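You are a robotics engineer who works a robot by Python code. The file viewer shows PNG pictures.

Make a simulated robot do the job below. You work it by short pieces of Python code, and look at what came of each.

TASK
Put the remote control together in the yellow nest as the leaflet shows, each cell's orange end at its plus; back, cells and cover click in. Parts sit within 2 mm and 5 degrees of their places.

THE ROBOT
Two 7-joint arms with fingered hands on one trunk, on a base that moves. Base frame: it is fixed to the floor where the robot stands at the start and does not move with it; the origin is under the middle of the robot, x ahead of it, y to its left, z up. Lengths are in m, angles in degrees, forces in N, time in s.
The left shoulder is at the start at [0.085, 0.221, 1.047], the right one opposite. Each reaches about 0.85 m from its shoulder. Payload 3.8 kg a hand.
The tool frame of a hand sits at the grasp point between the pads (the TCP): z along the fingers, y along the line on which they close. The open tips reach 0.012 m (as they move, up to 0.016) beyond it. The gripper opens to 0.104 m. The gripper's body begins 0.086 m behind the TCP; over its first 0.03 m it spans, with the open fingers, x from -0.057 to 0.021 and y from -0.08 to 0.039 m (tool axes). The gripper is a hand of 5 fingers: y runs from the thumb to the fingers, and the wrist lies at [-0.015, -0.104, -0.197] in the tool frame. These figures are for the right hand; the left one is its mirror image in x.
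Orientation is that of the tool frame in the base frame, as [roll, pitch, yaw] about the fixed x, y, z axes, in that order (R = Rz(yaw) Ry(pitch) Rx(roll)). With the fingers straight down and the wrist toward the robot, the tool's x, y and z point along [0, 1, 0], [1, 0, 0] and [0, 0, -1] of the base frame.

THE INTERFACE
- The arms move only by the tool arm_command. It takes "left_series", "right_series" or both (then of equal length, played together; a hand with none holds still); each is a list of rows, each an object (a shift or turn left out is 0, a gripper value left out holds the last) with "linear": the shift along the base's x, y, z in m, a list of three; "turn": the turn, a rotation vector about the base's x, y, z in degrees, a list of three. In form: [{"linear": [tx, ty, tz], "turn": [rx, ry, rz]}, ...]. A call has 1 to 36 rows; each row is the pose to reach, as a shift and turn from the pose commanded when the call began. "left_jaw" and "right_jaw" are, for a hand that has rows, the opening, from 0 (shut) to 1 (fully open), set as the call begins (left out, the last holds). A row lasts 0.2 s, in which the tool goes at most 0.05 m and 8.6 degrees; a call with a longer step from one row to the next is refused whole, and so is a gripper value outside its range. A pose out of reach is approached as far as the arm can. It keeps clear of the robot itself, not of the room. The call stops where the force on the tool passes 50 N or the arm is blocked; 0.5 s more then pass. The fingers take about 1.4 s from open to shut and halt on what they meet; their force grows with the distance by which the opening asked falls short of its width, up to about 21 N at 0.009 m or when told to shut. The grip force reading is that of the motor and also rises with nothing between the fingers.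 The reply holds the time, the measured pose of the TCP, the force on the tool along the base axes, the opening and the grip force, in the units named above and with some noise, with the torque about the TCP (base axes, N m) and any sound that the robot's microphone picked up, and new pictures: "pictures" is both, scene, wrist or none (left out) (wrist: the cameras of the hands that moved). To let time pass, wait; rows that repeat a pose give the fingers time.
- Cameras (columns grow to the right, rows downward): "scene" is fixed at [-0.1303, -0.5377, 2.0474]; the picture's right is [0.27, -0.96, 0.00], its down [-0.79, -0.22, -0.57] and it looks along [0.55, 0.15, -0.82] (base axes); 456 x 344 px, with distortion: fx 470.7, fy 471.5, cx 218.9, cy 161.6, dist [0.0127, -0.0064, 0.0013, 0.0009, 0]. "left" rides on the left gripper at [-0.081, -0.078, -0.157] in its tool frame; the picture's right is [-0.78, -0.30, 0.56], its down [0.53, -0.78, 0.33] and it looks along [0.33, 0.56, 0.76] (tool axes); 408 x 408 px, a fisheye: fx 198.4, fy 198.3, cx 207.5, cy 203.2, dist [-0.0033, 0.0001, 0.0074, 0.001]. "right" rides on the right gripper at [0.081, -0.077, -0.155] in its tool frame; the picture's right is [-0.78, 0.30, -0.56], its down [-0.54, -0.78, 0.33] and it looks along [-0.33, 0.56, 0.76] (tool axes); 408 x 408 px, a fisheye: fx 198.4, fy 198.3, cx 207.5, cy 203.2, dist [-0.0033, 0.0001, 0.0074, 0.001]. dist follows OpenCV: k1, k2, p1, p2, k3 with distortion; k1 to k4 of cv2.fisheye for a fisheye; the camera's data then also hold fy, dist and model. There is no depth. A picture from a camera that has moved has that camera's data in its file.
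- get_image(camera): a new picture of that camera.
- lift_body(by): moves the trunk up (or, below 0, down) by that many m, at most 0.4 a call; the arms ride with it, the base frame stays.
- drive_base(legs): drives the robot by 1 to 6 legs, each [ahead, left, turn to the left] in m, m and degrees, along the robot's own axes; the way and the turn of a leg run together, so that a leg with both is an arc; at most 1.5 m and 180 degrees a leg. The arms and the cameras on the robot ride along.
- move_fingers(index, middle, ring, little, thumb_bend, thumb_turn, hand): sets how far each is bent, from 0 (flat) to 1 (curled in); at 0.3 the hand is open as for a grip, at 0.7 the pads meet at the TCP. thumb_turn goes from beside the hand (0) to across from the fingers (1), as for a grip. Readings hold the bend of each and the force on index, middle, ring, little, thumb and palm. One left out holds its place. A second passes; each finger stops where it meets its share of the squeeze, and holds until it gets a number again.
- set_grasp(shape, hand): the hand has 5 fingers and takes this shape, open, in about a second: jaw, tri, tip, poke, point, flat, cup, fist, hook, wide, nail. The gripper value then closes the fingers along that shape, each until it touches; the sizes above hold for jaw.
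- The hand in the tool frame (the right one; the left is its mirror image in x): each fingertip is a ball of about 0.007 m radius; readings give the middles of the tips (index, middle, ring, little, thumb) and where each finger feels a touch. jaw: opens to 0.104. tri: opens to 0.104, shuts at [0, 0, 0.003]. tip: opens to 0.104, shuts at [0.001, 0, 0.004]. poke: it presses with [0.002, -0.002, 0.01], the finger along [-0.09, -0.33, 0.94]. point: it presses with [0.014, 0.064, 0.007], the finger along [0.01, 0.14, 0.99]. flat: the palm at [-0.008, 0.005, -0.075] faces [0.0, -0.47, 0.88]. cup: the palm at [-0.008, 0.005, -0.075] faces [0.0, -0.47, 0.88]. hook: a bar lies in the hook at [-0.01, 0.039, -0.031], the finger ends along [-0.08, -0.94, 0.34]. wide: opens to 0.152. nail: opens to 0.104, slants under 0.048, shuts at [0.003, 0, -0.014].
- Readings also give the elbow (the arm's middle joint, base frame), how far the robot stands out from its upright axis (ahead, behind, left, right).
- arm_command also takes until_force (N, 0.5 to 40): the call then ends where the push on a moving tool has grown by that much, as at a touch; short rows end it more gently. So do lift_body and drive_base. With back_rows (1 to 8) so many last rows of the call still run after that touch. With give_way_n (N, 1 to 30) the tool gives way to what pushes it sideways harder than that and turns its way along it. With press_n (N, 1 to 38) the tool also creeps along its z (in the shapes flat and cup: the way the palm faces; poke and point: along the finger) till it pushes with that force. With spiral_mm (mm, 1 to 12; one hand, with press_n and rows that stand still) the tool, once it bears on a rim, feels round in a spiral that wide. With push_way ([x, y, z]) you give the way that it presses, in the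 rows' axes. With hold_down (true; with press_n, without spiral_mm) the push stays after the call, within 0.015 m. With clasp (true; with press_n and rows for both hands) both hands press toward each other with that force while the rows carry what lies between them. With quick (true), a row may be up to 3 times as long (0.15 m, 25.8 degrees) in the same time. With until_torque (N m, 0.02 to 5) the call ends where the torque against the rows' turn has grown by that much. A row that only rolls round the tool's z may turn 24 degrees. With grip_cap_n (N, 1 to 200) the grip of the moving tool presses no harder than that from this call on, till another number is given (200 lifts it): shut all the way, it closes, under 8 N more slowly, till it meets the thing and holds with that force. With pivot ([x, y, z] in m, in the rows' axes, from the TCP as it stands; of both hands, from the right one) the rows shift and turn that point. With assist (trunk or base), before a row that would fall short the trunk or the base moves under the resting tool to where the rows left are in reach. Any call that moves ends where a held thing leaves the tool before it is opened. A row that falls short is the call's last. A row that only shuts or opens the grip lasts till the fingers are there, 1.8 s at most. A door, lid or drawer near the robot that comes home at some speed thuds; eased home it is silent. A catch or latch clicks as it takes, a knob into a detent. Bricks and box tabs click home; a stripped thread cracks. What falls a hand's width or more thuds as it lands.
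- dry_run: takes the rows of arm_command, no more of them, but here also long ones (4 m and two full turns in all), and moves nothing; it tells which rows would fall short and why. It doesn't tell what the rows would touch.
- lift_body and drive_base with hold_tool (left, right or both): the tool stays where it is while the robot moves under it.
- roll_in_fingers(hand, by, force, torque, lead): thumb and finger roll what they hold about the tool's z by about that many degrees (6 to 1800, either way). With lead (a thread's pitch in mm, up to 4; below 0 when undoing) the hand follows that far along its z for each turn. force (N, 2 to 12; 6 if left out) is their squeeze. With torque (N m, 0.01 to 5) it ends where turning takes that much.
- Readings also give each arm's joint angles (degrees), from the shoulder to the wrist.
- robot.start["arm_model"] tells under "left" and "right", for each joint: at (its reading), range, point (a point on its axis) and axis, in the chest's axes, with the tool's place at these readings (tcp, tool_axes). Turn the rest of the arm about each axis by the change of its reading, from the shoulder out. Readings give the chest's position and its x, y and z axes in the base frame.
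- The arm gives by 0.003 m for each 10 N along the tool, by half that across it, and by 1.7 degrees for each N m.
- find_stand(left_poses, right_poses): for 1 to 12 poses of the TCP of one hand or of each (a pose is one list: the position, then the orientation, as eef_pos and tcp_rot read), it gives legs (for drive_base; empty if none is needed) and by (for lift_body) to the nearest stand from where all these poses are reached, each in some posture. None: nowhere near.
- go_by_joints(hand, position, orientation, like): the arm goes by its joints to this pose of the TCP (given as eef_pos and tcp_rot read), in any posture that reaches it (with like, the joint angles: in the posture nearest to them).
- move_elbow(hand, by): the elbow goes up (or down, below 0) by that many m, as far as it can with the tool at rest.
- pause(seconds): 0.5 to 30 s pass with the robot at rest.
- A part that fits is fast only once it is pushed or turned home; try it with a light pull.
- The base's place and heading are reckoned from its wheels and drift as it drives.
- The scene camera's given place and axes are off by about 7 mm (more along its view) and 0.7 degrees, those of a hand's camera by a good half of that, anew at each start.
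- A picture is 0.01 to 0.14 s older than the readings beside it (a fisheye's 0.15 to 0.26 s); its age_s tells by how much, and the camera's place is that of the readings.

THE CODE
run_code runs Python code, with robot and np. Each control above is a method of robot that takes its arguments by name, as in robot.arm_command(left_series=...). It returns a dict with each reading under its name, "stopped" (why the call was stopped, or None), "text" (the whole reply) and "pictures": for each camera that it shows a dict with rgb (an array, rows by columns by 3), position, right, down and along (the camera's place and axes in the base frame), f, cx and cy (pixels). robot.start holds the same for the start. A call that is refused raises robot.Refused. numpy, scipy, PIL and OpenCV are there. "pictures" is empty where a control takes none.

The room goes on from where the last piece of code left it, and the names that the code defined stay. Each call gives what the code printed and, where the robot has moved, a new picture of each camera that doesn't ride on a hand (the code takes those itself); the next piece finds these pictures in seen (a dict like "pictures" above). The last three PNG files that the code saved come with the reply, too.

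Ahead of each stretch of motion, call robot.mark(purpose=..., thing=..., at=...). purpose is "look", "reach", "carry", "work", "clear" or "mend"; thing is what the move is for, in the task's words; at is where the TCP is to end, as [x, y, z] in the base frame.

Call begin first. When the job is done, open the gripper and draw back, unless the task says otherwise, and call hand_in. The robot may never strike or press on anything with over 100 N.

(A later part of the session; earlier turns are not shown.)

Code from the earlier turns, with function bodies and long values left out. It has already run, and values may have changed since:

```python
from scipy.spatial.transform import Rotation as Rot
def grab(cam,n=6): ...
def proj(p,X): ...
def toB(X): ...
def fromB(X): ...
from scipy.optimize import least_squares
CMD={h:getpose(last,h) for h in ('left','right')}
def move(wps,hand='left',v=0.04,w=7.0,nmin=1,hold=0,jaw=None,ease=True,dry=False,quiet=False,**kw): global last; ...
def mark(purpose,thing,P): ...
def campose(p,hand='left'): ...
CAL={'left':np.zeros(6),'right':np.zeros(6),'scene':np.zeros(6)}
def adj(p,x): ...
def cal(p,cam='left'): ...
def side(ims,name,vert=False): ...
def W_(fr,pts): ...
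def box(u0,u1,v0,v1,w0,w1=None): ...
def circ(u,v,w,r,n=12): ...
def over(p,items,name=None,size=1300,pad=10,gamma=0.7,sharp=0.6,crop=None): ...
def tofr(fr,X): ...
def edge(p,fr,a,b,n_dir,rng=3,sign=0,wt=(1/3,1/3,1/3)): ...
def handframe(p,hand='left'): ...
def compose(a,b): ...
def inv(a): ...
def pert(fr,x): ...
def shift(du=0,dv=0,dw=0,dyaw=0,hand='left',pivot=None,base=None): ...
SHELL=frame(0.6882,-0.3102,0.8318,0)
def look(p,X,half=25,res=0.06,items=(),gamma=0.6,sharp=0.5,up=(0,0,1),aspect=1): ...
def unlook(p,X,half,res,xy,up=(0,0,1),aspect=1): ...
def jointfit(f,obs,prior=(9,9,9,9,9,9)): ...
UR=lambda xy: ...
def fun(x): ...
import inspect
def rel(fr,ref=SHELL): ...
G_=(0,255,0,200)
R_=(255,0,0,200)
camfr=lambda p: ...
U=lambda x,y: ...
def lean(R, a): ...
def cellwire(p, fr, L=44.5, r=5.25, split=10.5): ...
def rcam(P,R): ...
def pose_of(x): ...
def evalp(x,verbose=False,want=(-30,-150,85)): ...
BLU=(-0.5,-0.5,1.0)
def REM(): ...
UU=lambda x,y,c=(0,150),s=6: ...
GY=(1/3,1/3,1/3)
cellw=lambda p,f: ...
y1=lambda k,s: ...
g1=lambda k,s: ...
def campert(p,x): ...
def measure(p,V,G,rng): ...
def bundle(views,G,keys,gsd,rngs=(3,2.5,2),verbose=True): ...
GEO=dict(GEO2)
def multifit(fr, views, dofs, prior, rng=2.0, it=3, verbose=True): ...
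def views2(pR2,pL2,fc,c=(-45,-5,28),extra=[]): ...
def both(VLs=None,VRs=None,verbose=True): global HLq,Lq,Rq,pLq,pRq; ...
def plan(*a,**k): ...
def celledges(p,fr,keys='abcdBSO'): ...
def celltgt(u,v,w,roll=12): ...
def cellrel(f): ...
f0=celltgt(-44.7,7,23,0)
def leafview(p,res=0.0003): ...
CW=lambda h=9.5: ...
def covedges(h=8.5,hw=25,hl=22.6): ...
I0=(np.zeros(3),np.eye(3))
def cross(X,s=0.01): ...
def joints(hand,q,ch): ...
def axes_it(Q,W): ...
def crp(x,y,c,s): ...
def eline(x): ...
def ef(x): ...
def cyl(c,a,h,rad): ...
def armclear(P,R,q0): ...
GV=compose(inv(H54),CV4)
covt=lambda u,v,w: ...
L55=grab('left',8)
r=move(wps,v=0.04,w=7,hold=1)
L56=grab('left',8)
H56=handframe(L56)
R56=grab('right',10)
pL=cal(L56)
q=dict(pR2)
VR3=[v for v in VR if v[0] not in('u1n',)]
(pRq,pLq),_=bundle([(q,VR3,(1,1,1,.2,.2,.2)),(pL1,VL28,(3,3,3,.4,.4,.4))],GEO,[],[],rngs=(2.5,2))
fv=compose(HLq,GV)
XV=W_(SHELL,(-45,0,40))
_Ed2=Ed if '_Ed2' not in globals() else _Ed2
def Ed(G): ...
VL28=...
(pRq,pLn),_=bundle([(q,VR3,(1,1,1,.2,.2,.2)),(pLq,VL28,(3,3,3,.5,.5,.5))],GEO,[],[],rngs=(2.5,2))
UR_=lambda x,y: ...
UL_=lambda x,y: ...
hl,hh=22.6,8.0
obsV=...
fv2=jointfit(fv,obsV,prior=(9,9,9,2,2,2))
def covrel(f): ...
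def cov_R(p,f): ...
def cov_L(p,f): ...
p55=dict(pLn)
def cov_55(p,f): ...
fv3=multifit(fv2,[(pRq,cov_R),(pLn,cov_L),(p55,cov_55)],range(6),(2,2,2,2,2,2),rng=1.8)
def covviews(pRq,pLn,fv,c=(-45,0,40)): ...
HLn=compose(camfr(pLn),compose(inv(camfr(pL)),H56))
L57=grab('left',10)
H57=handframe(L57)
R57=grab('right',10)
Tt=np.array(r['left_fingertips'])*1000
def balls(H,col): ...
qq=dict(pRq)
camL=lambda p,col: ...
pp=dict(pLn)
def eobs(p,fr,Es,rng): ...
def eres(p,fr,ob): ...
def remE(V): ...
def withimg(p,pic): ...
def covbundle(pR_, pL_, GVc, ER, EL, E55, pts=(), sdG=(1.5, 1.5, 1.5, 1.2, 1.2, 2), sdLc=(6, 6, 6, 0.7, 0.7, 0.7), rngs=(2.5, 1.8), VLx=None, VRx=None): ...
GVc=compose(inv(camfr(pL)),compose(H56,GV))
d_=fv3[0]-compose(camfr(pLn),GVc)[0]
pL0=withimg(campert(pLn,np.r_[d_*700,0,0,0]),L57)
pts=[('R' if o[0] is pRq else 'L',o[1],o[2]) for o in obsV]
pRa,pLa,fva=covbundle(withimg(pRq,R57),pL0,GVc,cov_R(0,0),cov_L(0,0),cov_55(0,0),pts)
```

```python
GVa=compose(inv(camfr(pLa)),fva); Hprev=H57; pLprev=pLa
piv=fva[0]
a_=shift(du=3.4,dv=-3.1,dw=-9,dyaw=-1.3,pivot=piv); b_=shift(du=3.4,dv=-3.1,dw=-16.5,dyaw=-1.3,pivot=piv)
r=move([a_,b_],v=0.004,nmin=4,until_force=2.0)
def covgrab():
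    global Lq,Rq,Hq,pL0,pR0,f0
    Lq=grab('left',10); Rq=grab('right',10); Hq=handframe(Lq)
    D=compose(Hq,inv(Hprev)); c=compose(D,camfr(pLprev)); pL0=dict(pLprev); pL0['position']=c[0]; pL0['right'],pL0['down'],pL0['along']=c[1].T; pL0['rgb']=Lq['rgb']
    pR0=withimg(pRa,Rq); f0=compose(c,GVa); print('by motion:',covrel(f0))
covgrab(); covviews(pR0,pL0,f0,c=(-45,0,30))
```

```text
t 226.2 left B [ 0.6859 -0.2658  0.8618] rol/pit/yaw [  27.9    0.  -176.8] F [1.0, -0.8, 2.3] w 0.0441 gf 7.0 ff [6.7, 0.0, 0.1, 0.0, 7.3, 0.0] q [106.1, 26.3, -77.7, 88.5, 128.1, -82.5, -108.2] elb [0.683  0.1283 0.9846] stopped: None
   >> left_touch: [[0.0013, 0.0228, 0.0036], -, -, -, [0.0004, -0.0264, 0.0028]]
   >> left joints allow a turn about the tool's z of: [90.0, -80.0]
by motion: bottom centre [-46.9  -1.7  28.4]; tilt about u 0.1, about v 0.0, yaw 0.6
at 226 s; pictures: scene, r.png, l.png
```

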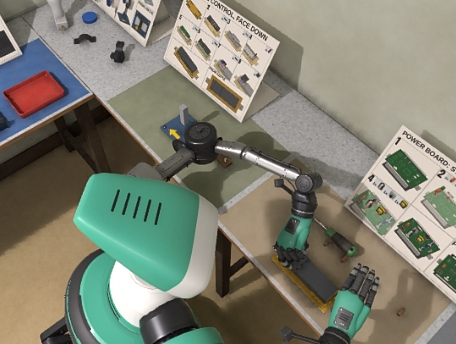

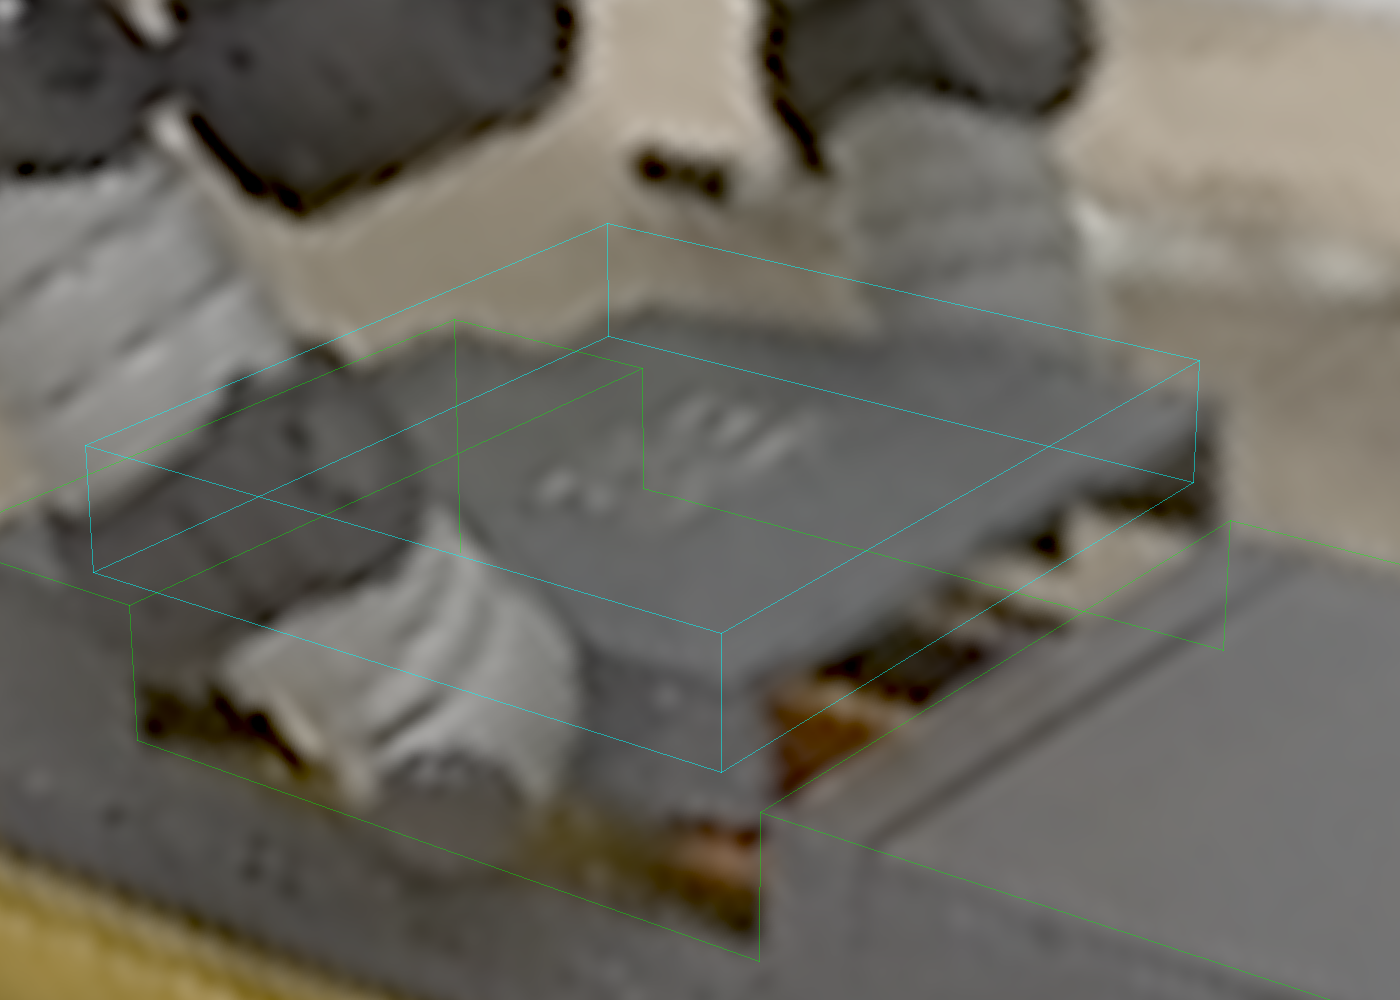

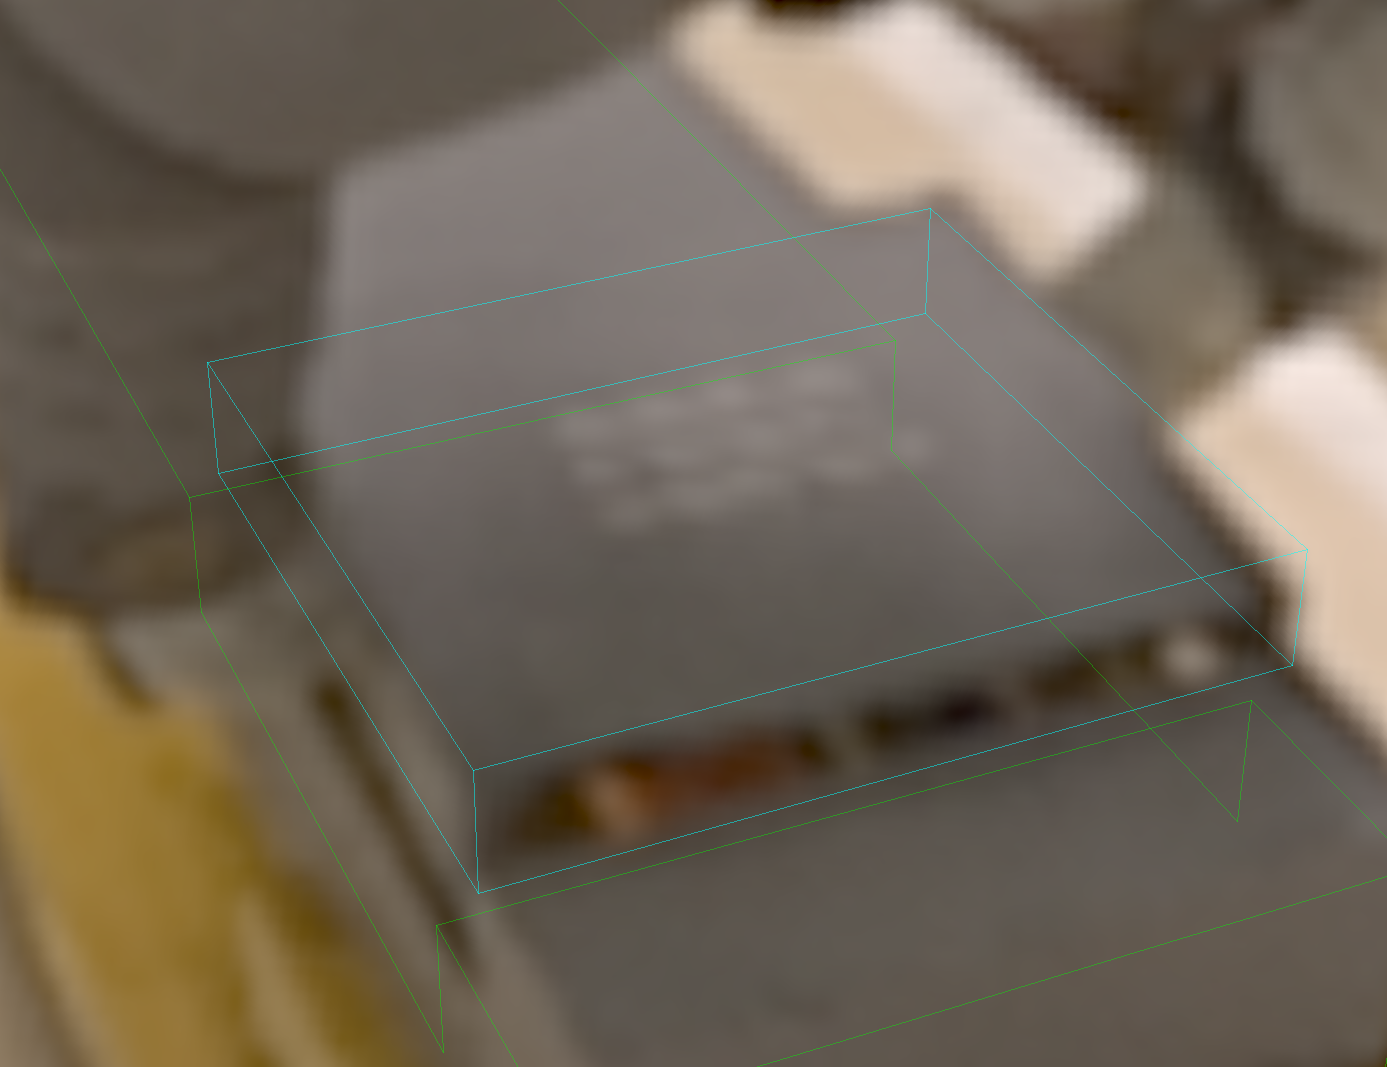

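```python
X30=W_(SHELL,(-45,0,30))
UR_=lambda x,y,p_=pR0:unlook(p_,X30,30,0.06,(x,y),aspect=1.4); UL_=lambda x,y,p_=pL0:unlook(p_,X30,32,0.06,(x,y),aspect=1.3)
pts=[('R',(25,hl,hh),UR_(765,672)),('R',(25,hl,0),UR_(760,815)),('R',(-25,hl,hh),UR_(1220,398)),('R',(-25,hl,0),UR_(1215,525)),('R',(-25,-hl,hh),UR_(650,302)),
     ('L',(25,hl,hh),UL_(945,188)),('L',(25,-hl,hh),UL_(1292,585))]
VL28b=[v for v in VL28 if v[0] not in ('u0s','u0nn')]
VR4=[v for v in VR3 if v[0] not in ('u0V','u1f')]
(_,pL1),_=bundle([(pR0,VR4,(1,1,1,.2,.2,.2)),(pL0,VL28b,(4,4,4,.3,.3,.3))],GEO,[],[],rngs=(4,2.5,2))
ERb=[((-25,hl,2),(-25,hl,hh-1),(0,1,0),1,GY),((-25,-20,hh),(-25,-9,hh),(-1,0,0),1,GY)]
ELb=[((19,hl,hh),(23,hl,hh),(0,1,0),1,GY),((25,14,hh),(25,21,hh),(1,0,0),1,GY),((25,-21,hh),(25,-11,hh),(1,0,0),1,GY)]
pRb,pLb,fvb=covbundle(pR0,pL1,pert(GVa,(0,0,0,3.5,0,0)),ERb,ELb,None,pts,sdG=(1,1,1,4,1,1.5),sdLc=(3,3,3,.3,.3,.3),VLx=VL28b,VRx=VR4)
covviews(pRb,pLb,fvb,c=(-45,0,30))
def covcorners(f): print({n:tofr(SHELL,W_(f,q_)).round(1).tolist() for n,q_ in dict(nearR=(25,hl,0),farR=(-25,hl,0),nearL=(25,-hl,0),farL=(-25,-hl,0)).items()})
covcorners(fvb)
```

```text
0 [-0.4  0.1  0.3  0.  -0.   0. ] {'wallnR': np.float64(-0.2), 'wallnL': np.float64(-0.2), 'pnR': np.float64(0.0), 'pnM': np.float64(0.2), 'pnL': np.float64(-0.2), 'pR': np.float64(0.4), 'rightT': np.float64(-0.7), 'farR': np.float64(-0.0), 'farM': np.float64(-0.1), 'leftTn': np.float64(-0.1), 'leftVn': np.float64(0.1), 'nearR': np.float64(0.1)}
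1 [-1.  -2.  -4.6  0.3 -0.3  0.1] {'pLb': np.float64(-0.3), 'pLbn': np.float64(-0.0), 'pfR': np.float64(0.2), 'pfM': np.float64(-0.0), 'pfL': np.float64(-0.1), 'wallL': np.float64(0.3), 'wallfL': np.float64(0.1), 'nearL': np.float64(-0.3), 'leftVn': np.float64(0.1), 'pnT': np.float64(0.1), 'nearX': np.float64(0.9)}
[-0.3, -0.1, 0.5, 0.1, 0.1, 0.2, 0.2, -0.1, 0.1, 0.4, 0.9]
[-0.1, 0.1]
[-0.2, 0.8, -0.1]
[-1.1, -0.3, -0.4, -0.0, 0.1, 0.1, 0.5, 0.1, -0.4, -0.2, -0.1, 0.4, -0.1, -0.5]
left cam [ 0.2  0.1  0.7  0.1 -0.   0.1] in hand [-0.8 -0.3  0.9  1.2  0.4 -1.1]
bottom centre [-46.    0.3  24. ]; tilt about u 0.6, about v -4.1, yaw -0.3
{'nearR': [-23.6, -24.8, 25.3], 'farR': [-23.3, 25.2, 25.9], 'nearL': [-68.7, -24.5, 22.1], 'farL': [-68.4, 25.5, 22.6]}
at 226 s; pictures: r.png, l.png
```

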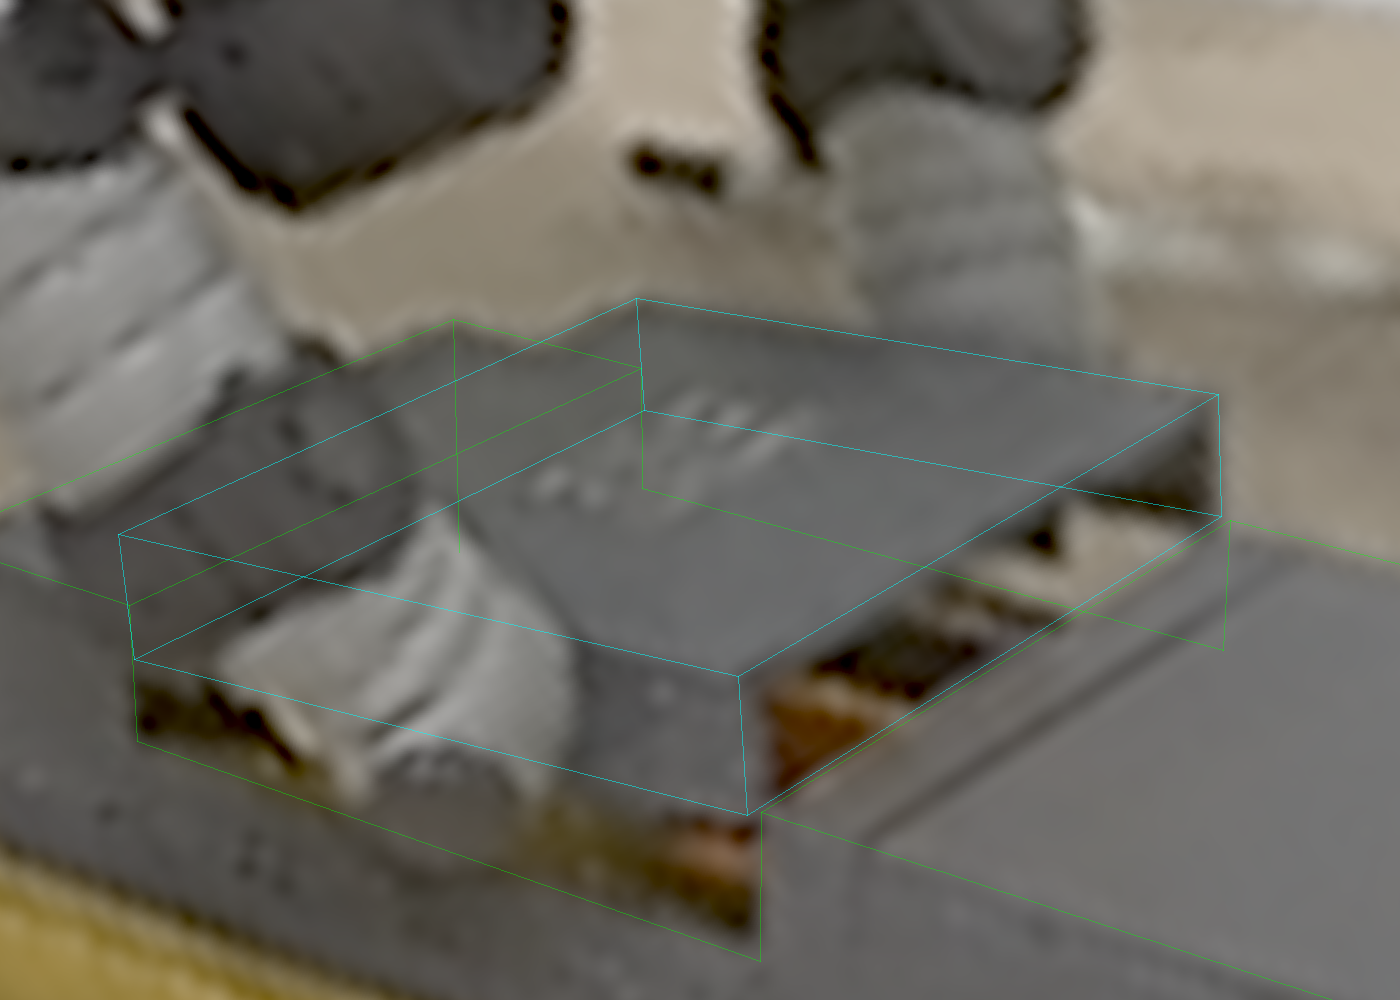

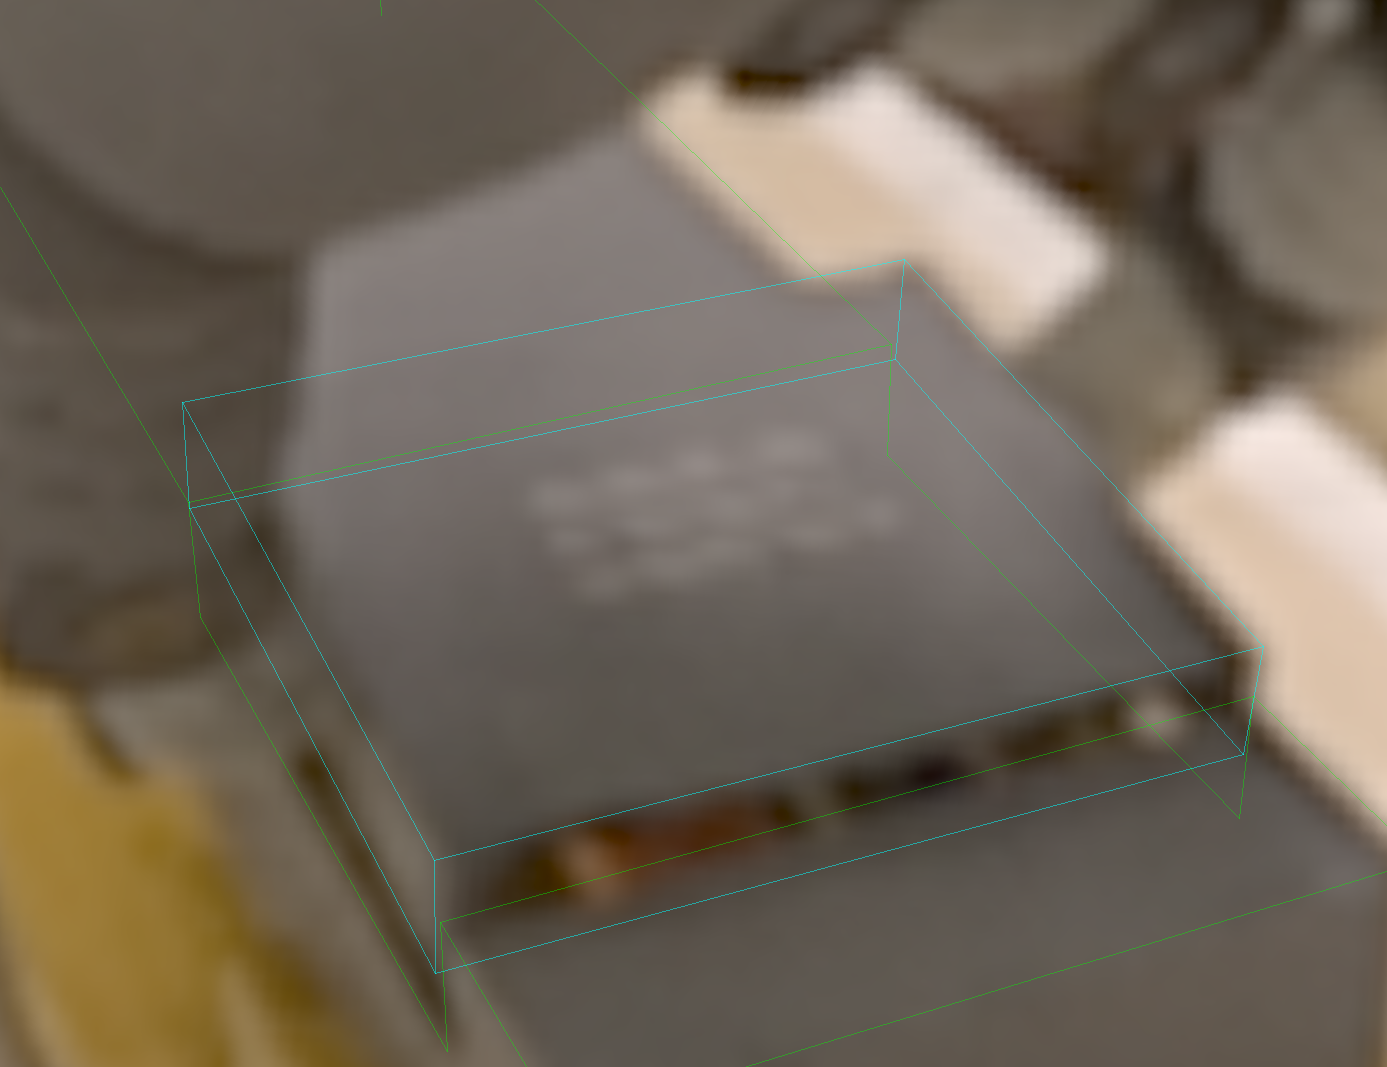

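```python
GVa=compose(inv(camfr(pLb)),fvb); Hprev=Hq; pLprev=pLb
def rotv(pose,a,c):
    M=Rot.from_rotvec(fromB((1,0,0))*np.radians(a)).as_matrix(); return c+M@(pose[0]-c),M@pose[1]
P_,R__=CMD['left']; cen=P_+(fvb[0]-compose(camfr(pLb),compose(inv(camfr(cal(Lq))),Hq))[0])
a_=shift(du=-0.8,dv=-0.2,dw=0.3,dyaw=-1.0,pivot=cen)
b_=rotv(a_,3.5,cen+fromB((0,0.0226,-0.0016)))
print(toB(a_[0]-P_),toB(b_[0]-P_))
mark('work','cover',b_[0])
r=move([a_,b_],v=0.001,w=1.0,ease=False,until_force=4.0)
covgrab()
(pRb,pL1),_=bundle([(pR0,VR4,(1,1,1,.2,.2,.2)),(pL0,VL28b,(4,4,4,.3,.3,.3))],GEO,[],[],rngs=(4,2.5,2),verbose=False)
f1=compose(camfr(pL1),GVa); print(covrel(f1)); covcorners(f1); covviews(pRb,pL1,f1,c=(-45,0,28))
```

```text
[-0.0002  0.0009  0.0003] [-0.0002  0.0004 -0.0012]
t 227.7 left B [ 0.6847 -0.2655  0.8607] rol/pit/yaw [  24.5   -0.  -177.7] F [-0.3, -0.2, 4.4] w 0.0441 gf 6.8 ff [6.8, 0.1, 0.1, 0.1, 7.3, 0.1] q [107.2, 23.9, -78.4, 85.8, 128.0, -85.6, -107.0] elb [0.683  0.1124 0.9883] stopped: None
   >> left_touch: [[0.0005, 0.0231, 0.004], -, -, -, [0.0, -0.0273, 0.0032]]
   >> left joints allow a turn about the tool's z of: [90.0, -80.0]
by motion: bottom centre [-47.    0.9  22.1]; tilt about u 0.6, about v -0.7, yaw -1.2
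bottom centre [-46.4  -0.4  20.8]; tilt about u 0.7, about v -0.6, yaw -1.6
{'nearR': [-24.5, -26.0, 20.7], 'farR': [-23.1, 23.9, 21.3], 'nearL': [-69.7, -24.7, 20.2], 'farL': [-68.2, 25.2, 20.9]}
at 228 s; pictures: scene, r.png, l.png
```

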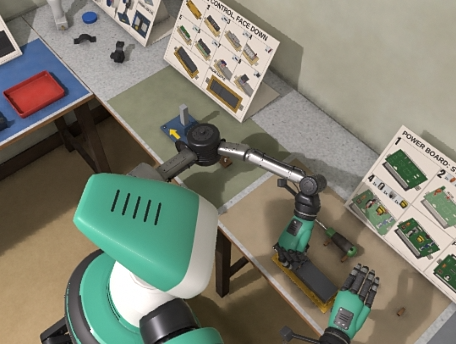

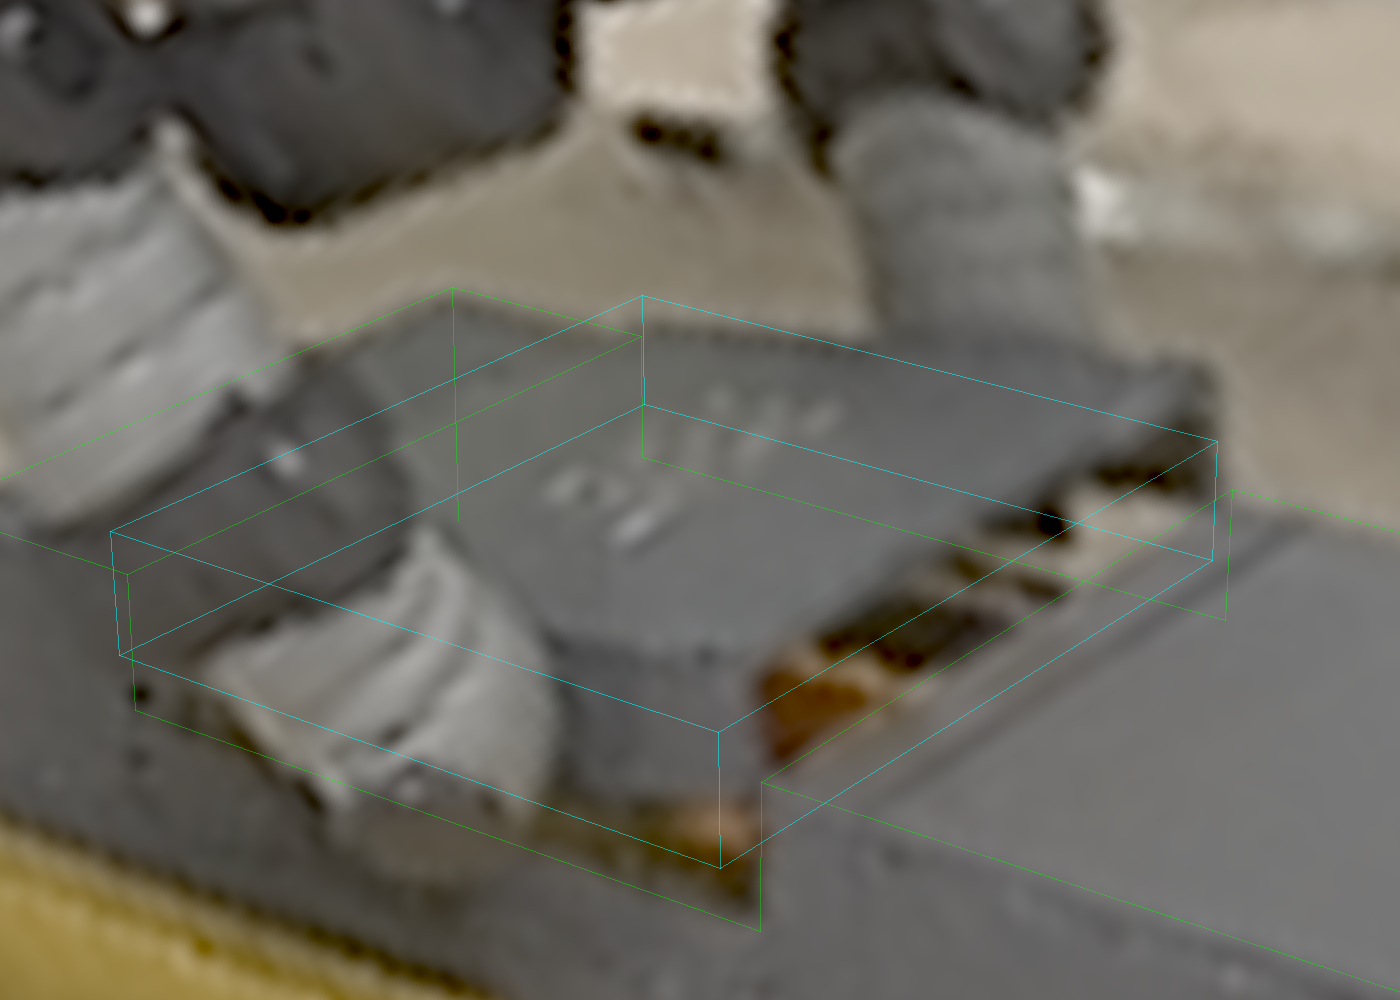

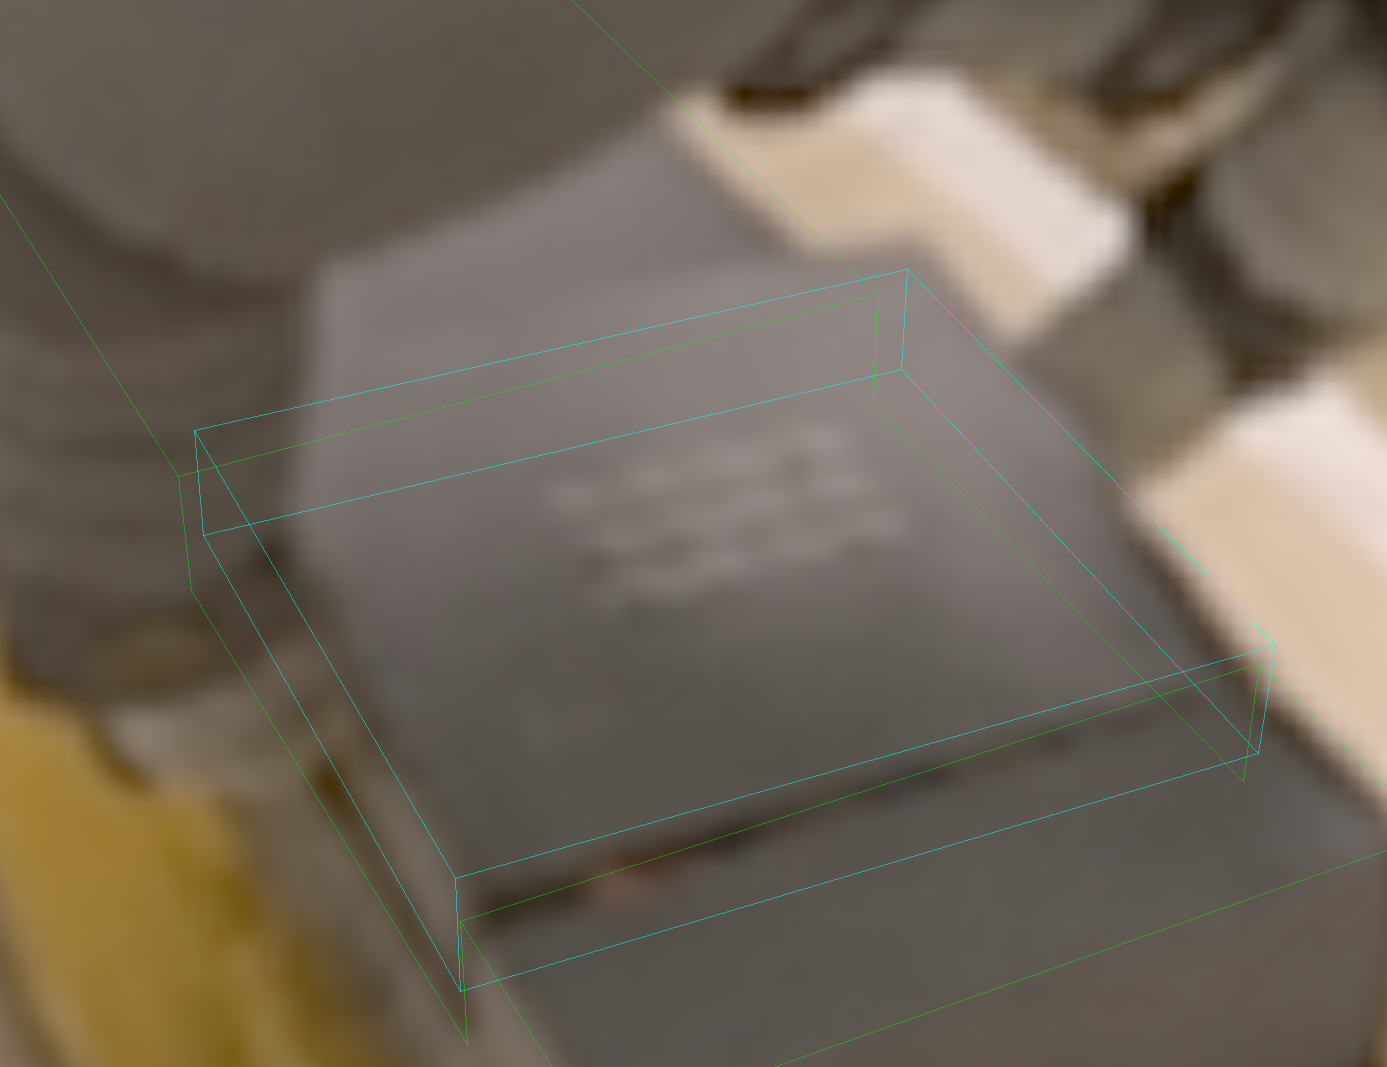

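```python
X28=W_(SHELL,(-45,0,28))
UR_=lambda x,y,p_=pRb:unlook(p_,X28,30,0.06,(x,y),aspect=1.4); UL_=lambda x,y,p_=pL1:unlook(p_,X28,32,0.06,(x,y),aspect=1.3)
pts=[('R',(25,hl,hh),UR_(757,655)),('R',(25,hl,0),UR_(762,800)),('R',(-25,hl,hh),UR_(1217,365)),('R',(-25,-hl,hh),UR_(648,320)),('L',(25,hl,hh),UL_(922,240))]
ELc=ELb+[((-20,-hl,hh),(-8,-hl,hh),(0,-1,0),-1,GY)]
pRc,pLc,fvc=covbundle(pRb,pL1,pert(GVa,(0,0,0,7,0,0)),ERb,ELb,None,pts,sdG=(1,1,1,4,1,1.5),sdLc=(3,3,3,.3,.3,.3),VLx=VL28b,VRx=VR4)
covcorners(fvc)
it=[(SHELL,REM(),(0,255,0,100)),(fvc,box(-25,25,-hl,hl,0,hh),(0,255,255,130))]
side([look(pRc,W_(SHELL,c),half=11,res=0.03,gamma=0.5,items=it) for c in ((-23,-25,27),(-23,25,27))],'r.png')
look(pLc,X28,half=32,res=0.06,aspect=1.3,gamma=0.55,items=it).save('l.png')
print(r['text'][:900])
```

```text
[-0.2, -0.7, 0.4, 0.0, 0.2, -0.0, 0.3, -0.2, 0.2, 0.2, 0.2]
[-0.0, 0.0]
[-0.2, 0.4, 0.0]
[-1.9, -0.4, -1.1, -0.1, -0.2, 0.3, -0.2, -0.3, -0.6, 0.6]
left cam [ 0.1 -0.1  0.2  0.   0.   0.1] in hand [-0.   0.8  0.6  0.7  1.1  0.3]
bottom centre [-45.5  -0.2  21.7]; tilt about u 1.7, about v -8.3, yaw -1.2
{'nearR': [-23.7, -25.7, 24.2], 'farR': [-22.7, 24.2, 25.7], 'nearL': [-68.4, -24.7, 17.7], 'farL': [-67.4, 25.2, 19.2]}
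time: 227.7
left_eef_pos: [0.4086, -0.6102, 0.8607]
left_tcp_rot: [-180.0, -24.5, -122.7]
left_wrist_force: [-0.3, -0.2, 4.4]
left_ft_torque: [0.0, 0.0, 0.06]
left_gripper_width: 0.0441
left_grasp_force: 6.8
left_shape: tip
left_bend: [0.54, 1.0, 1.0, 1.0, 0.53, 1.0]
left_finger forces: [6.8, 0.1, 0.1, 0.1, 7.3, 0.1]
left_fingertips: [[0.0004, 0.0273, 0.0033], [0.0089, -0.0028, -0.0593], [0.0244, -0.0046, -0.0659], [0.0371, -0.0046, -0.0709], [0.0014, -0.0334, 0.0028]]
left_touch: [[0.0005, 0.0231, 0.004], -, -, -, [0.0, -0.0273, 0.0032]]
left_joint angles: [107.2, 23.9, -78.4, 85.8, 128.0, -85.6, -107.0]
left_elbow: [0.6239, -0.2997, 0.9883]
right_eef_pos: [0.3369, -0.755, 0.9305]
right_tcp_rot: [128.2, 8.5, 73.1]
right_wrist_force: [-0.3, -0.2, -0.3]
right_ft_torque: [0.02, 0.02, 0.0]
right_gripper_width: 0.1041
right_grasp_force: 0.2
right_shape: jaw
right_bend: [0.3, 0.3, 0.3, 0.3, 0
at 228 s; pictures: r.png, l.png
```

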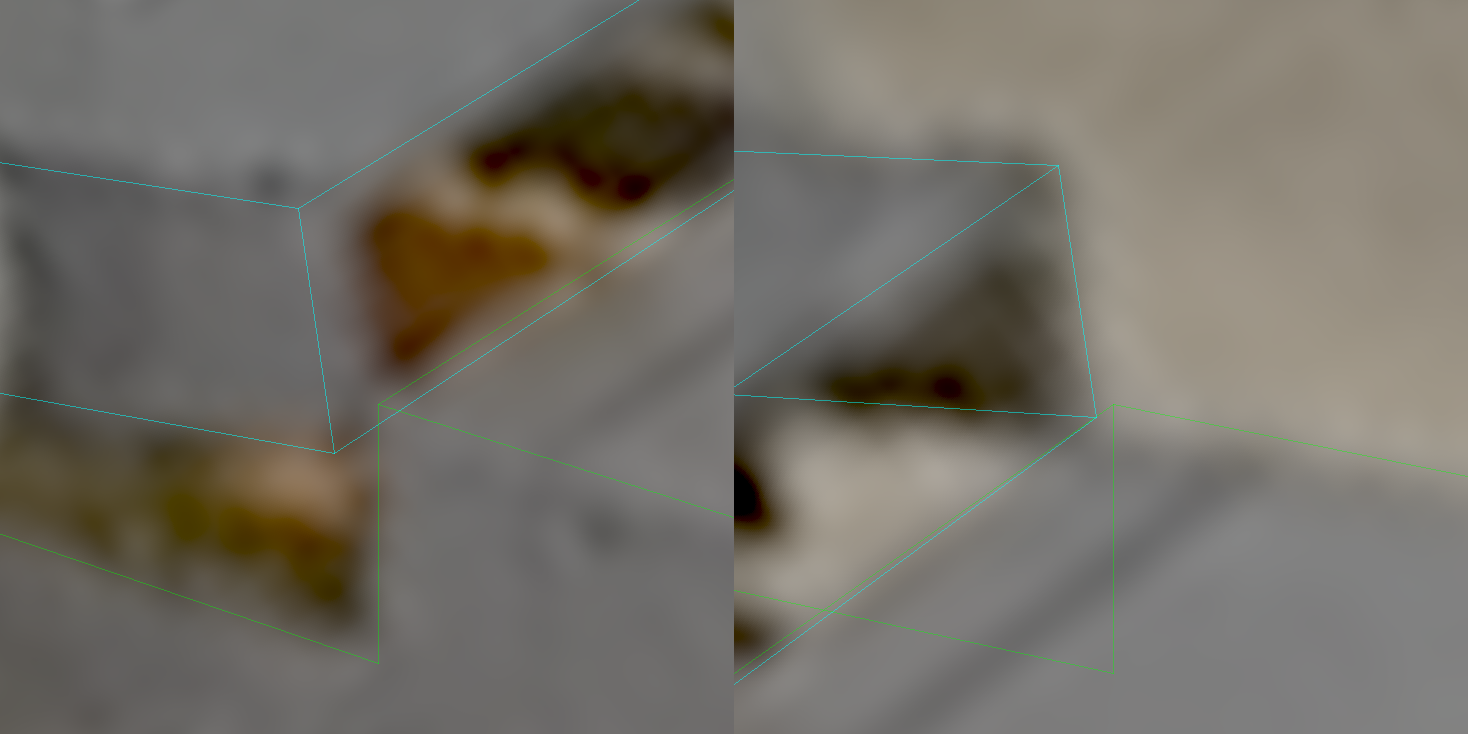

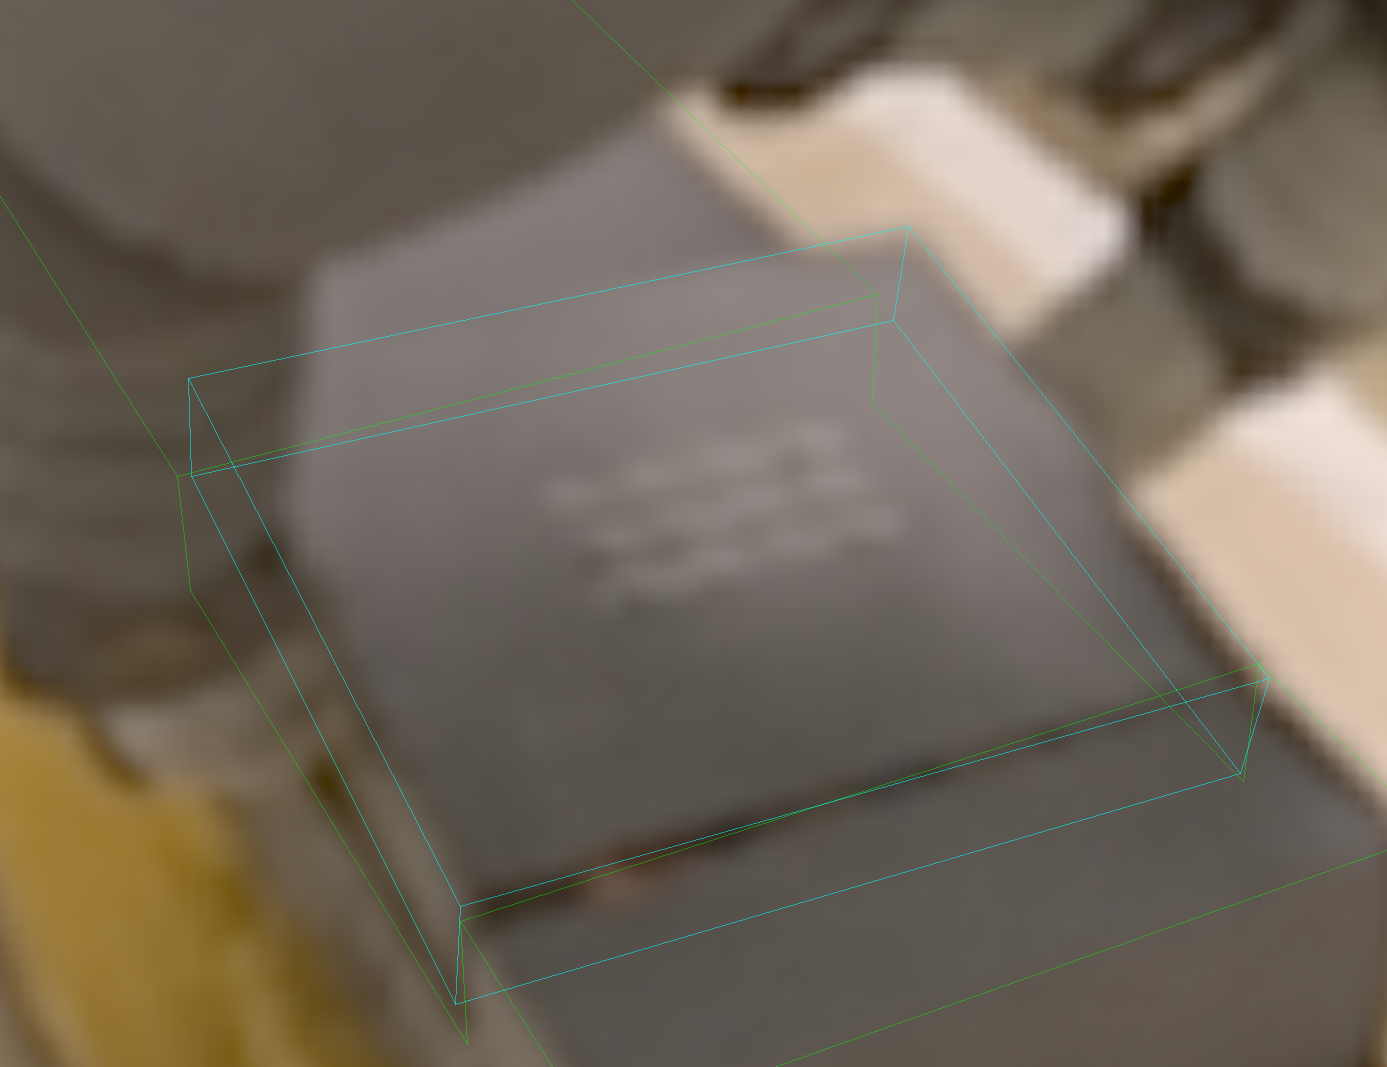

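```python
GVa=compose(inv(camfr(pLc)),fvc); Hprev=Hq; pLprev=pLc
P_,R__=CMD['left']; cen=P_+(fvc[0]-compose(camfr(pLc),compose(inv(camfr(cal(Lq))),Hq))[0])
a_=shift(du=-0.2,dv=0.2,dyaw=1.6,pivot=cen+fromB((-0.025,0,0)))
mark('work','cover',a_[0])
r=move([a_],v=0.001,w=0.6,ease=False,hold=1)
def covlook(c=(-45,0,28)):
    global pRb,pL1,f1
    covgrab()
    (pRb,pL1),_=bundle([(pR0,VR4,(1,1,1,.2,.2,.2)),(pL0,VL28b,(4,4,4,.3,.3,.3))],GEO,[],[],rngs=(4,2.5,2),verbose=False)
    f1=compose(camfr(pL1),GVa); print(covrel(f1)); covviews(pRb,pL1,f1,c=c)
covlook()
```

```text
t 228.6 left B [ 0.6848 -0.2653  0.8606] rol/pit/yaw [  24.5   -0.2 -176.4] F [-1.8, -1.1, 3.7] w 0.0441 gf 6.8 ff [7.4, 0.0, 0.0, 0.0, 6.9, 0.0] q [107.2, 24.5, -78.4, 86.6, 127.6, -84.6, -105.8] elb [0.6845 0.1123 0.9911] stopped: None
   >> left_touch: [[0.0016, 0.0229, 0.0033], -, -, -, [0.0003, -0.0266, 0.0032]]
   >> left joints allow a turn about the tool's z of: [90.0, -80.0]
by motion: bottom centre [-44.8   0.3  23.1]; tilt about u 1.7, about v -8.3, yaw 0.1
bottom centre [-45.5  -0.4  21. ]; tilt about u 1.9, about v -7.9, yaw -0.0
at 229 s; pictures: scene, r.png, l.png
```

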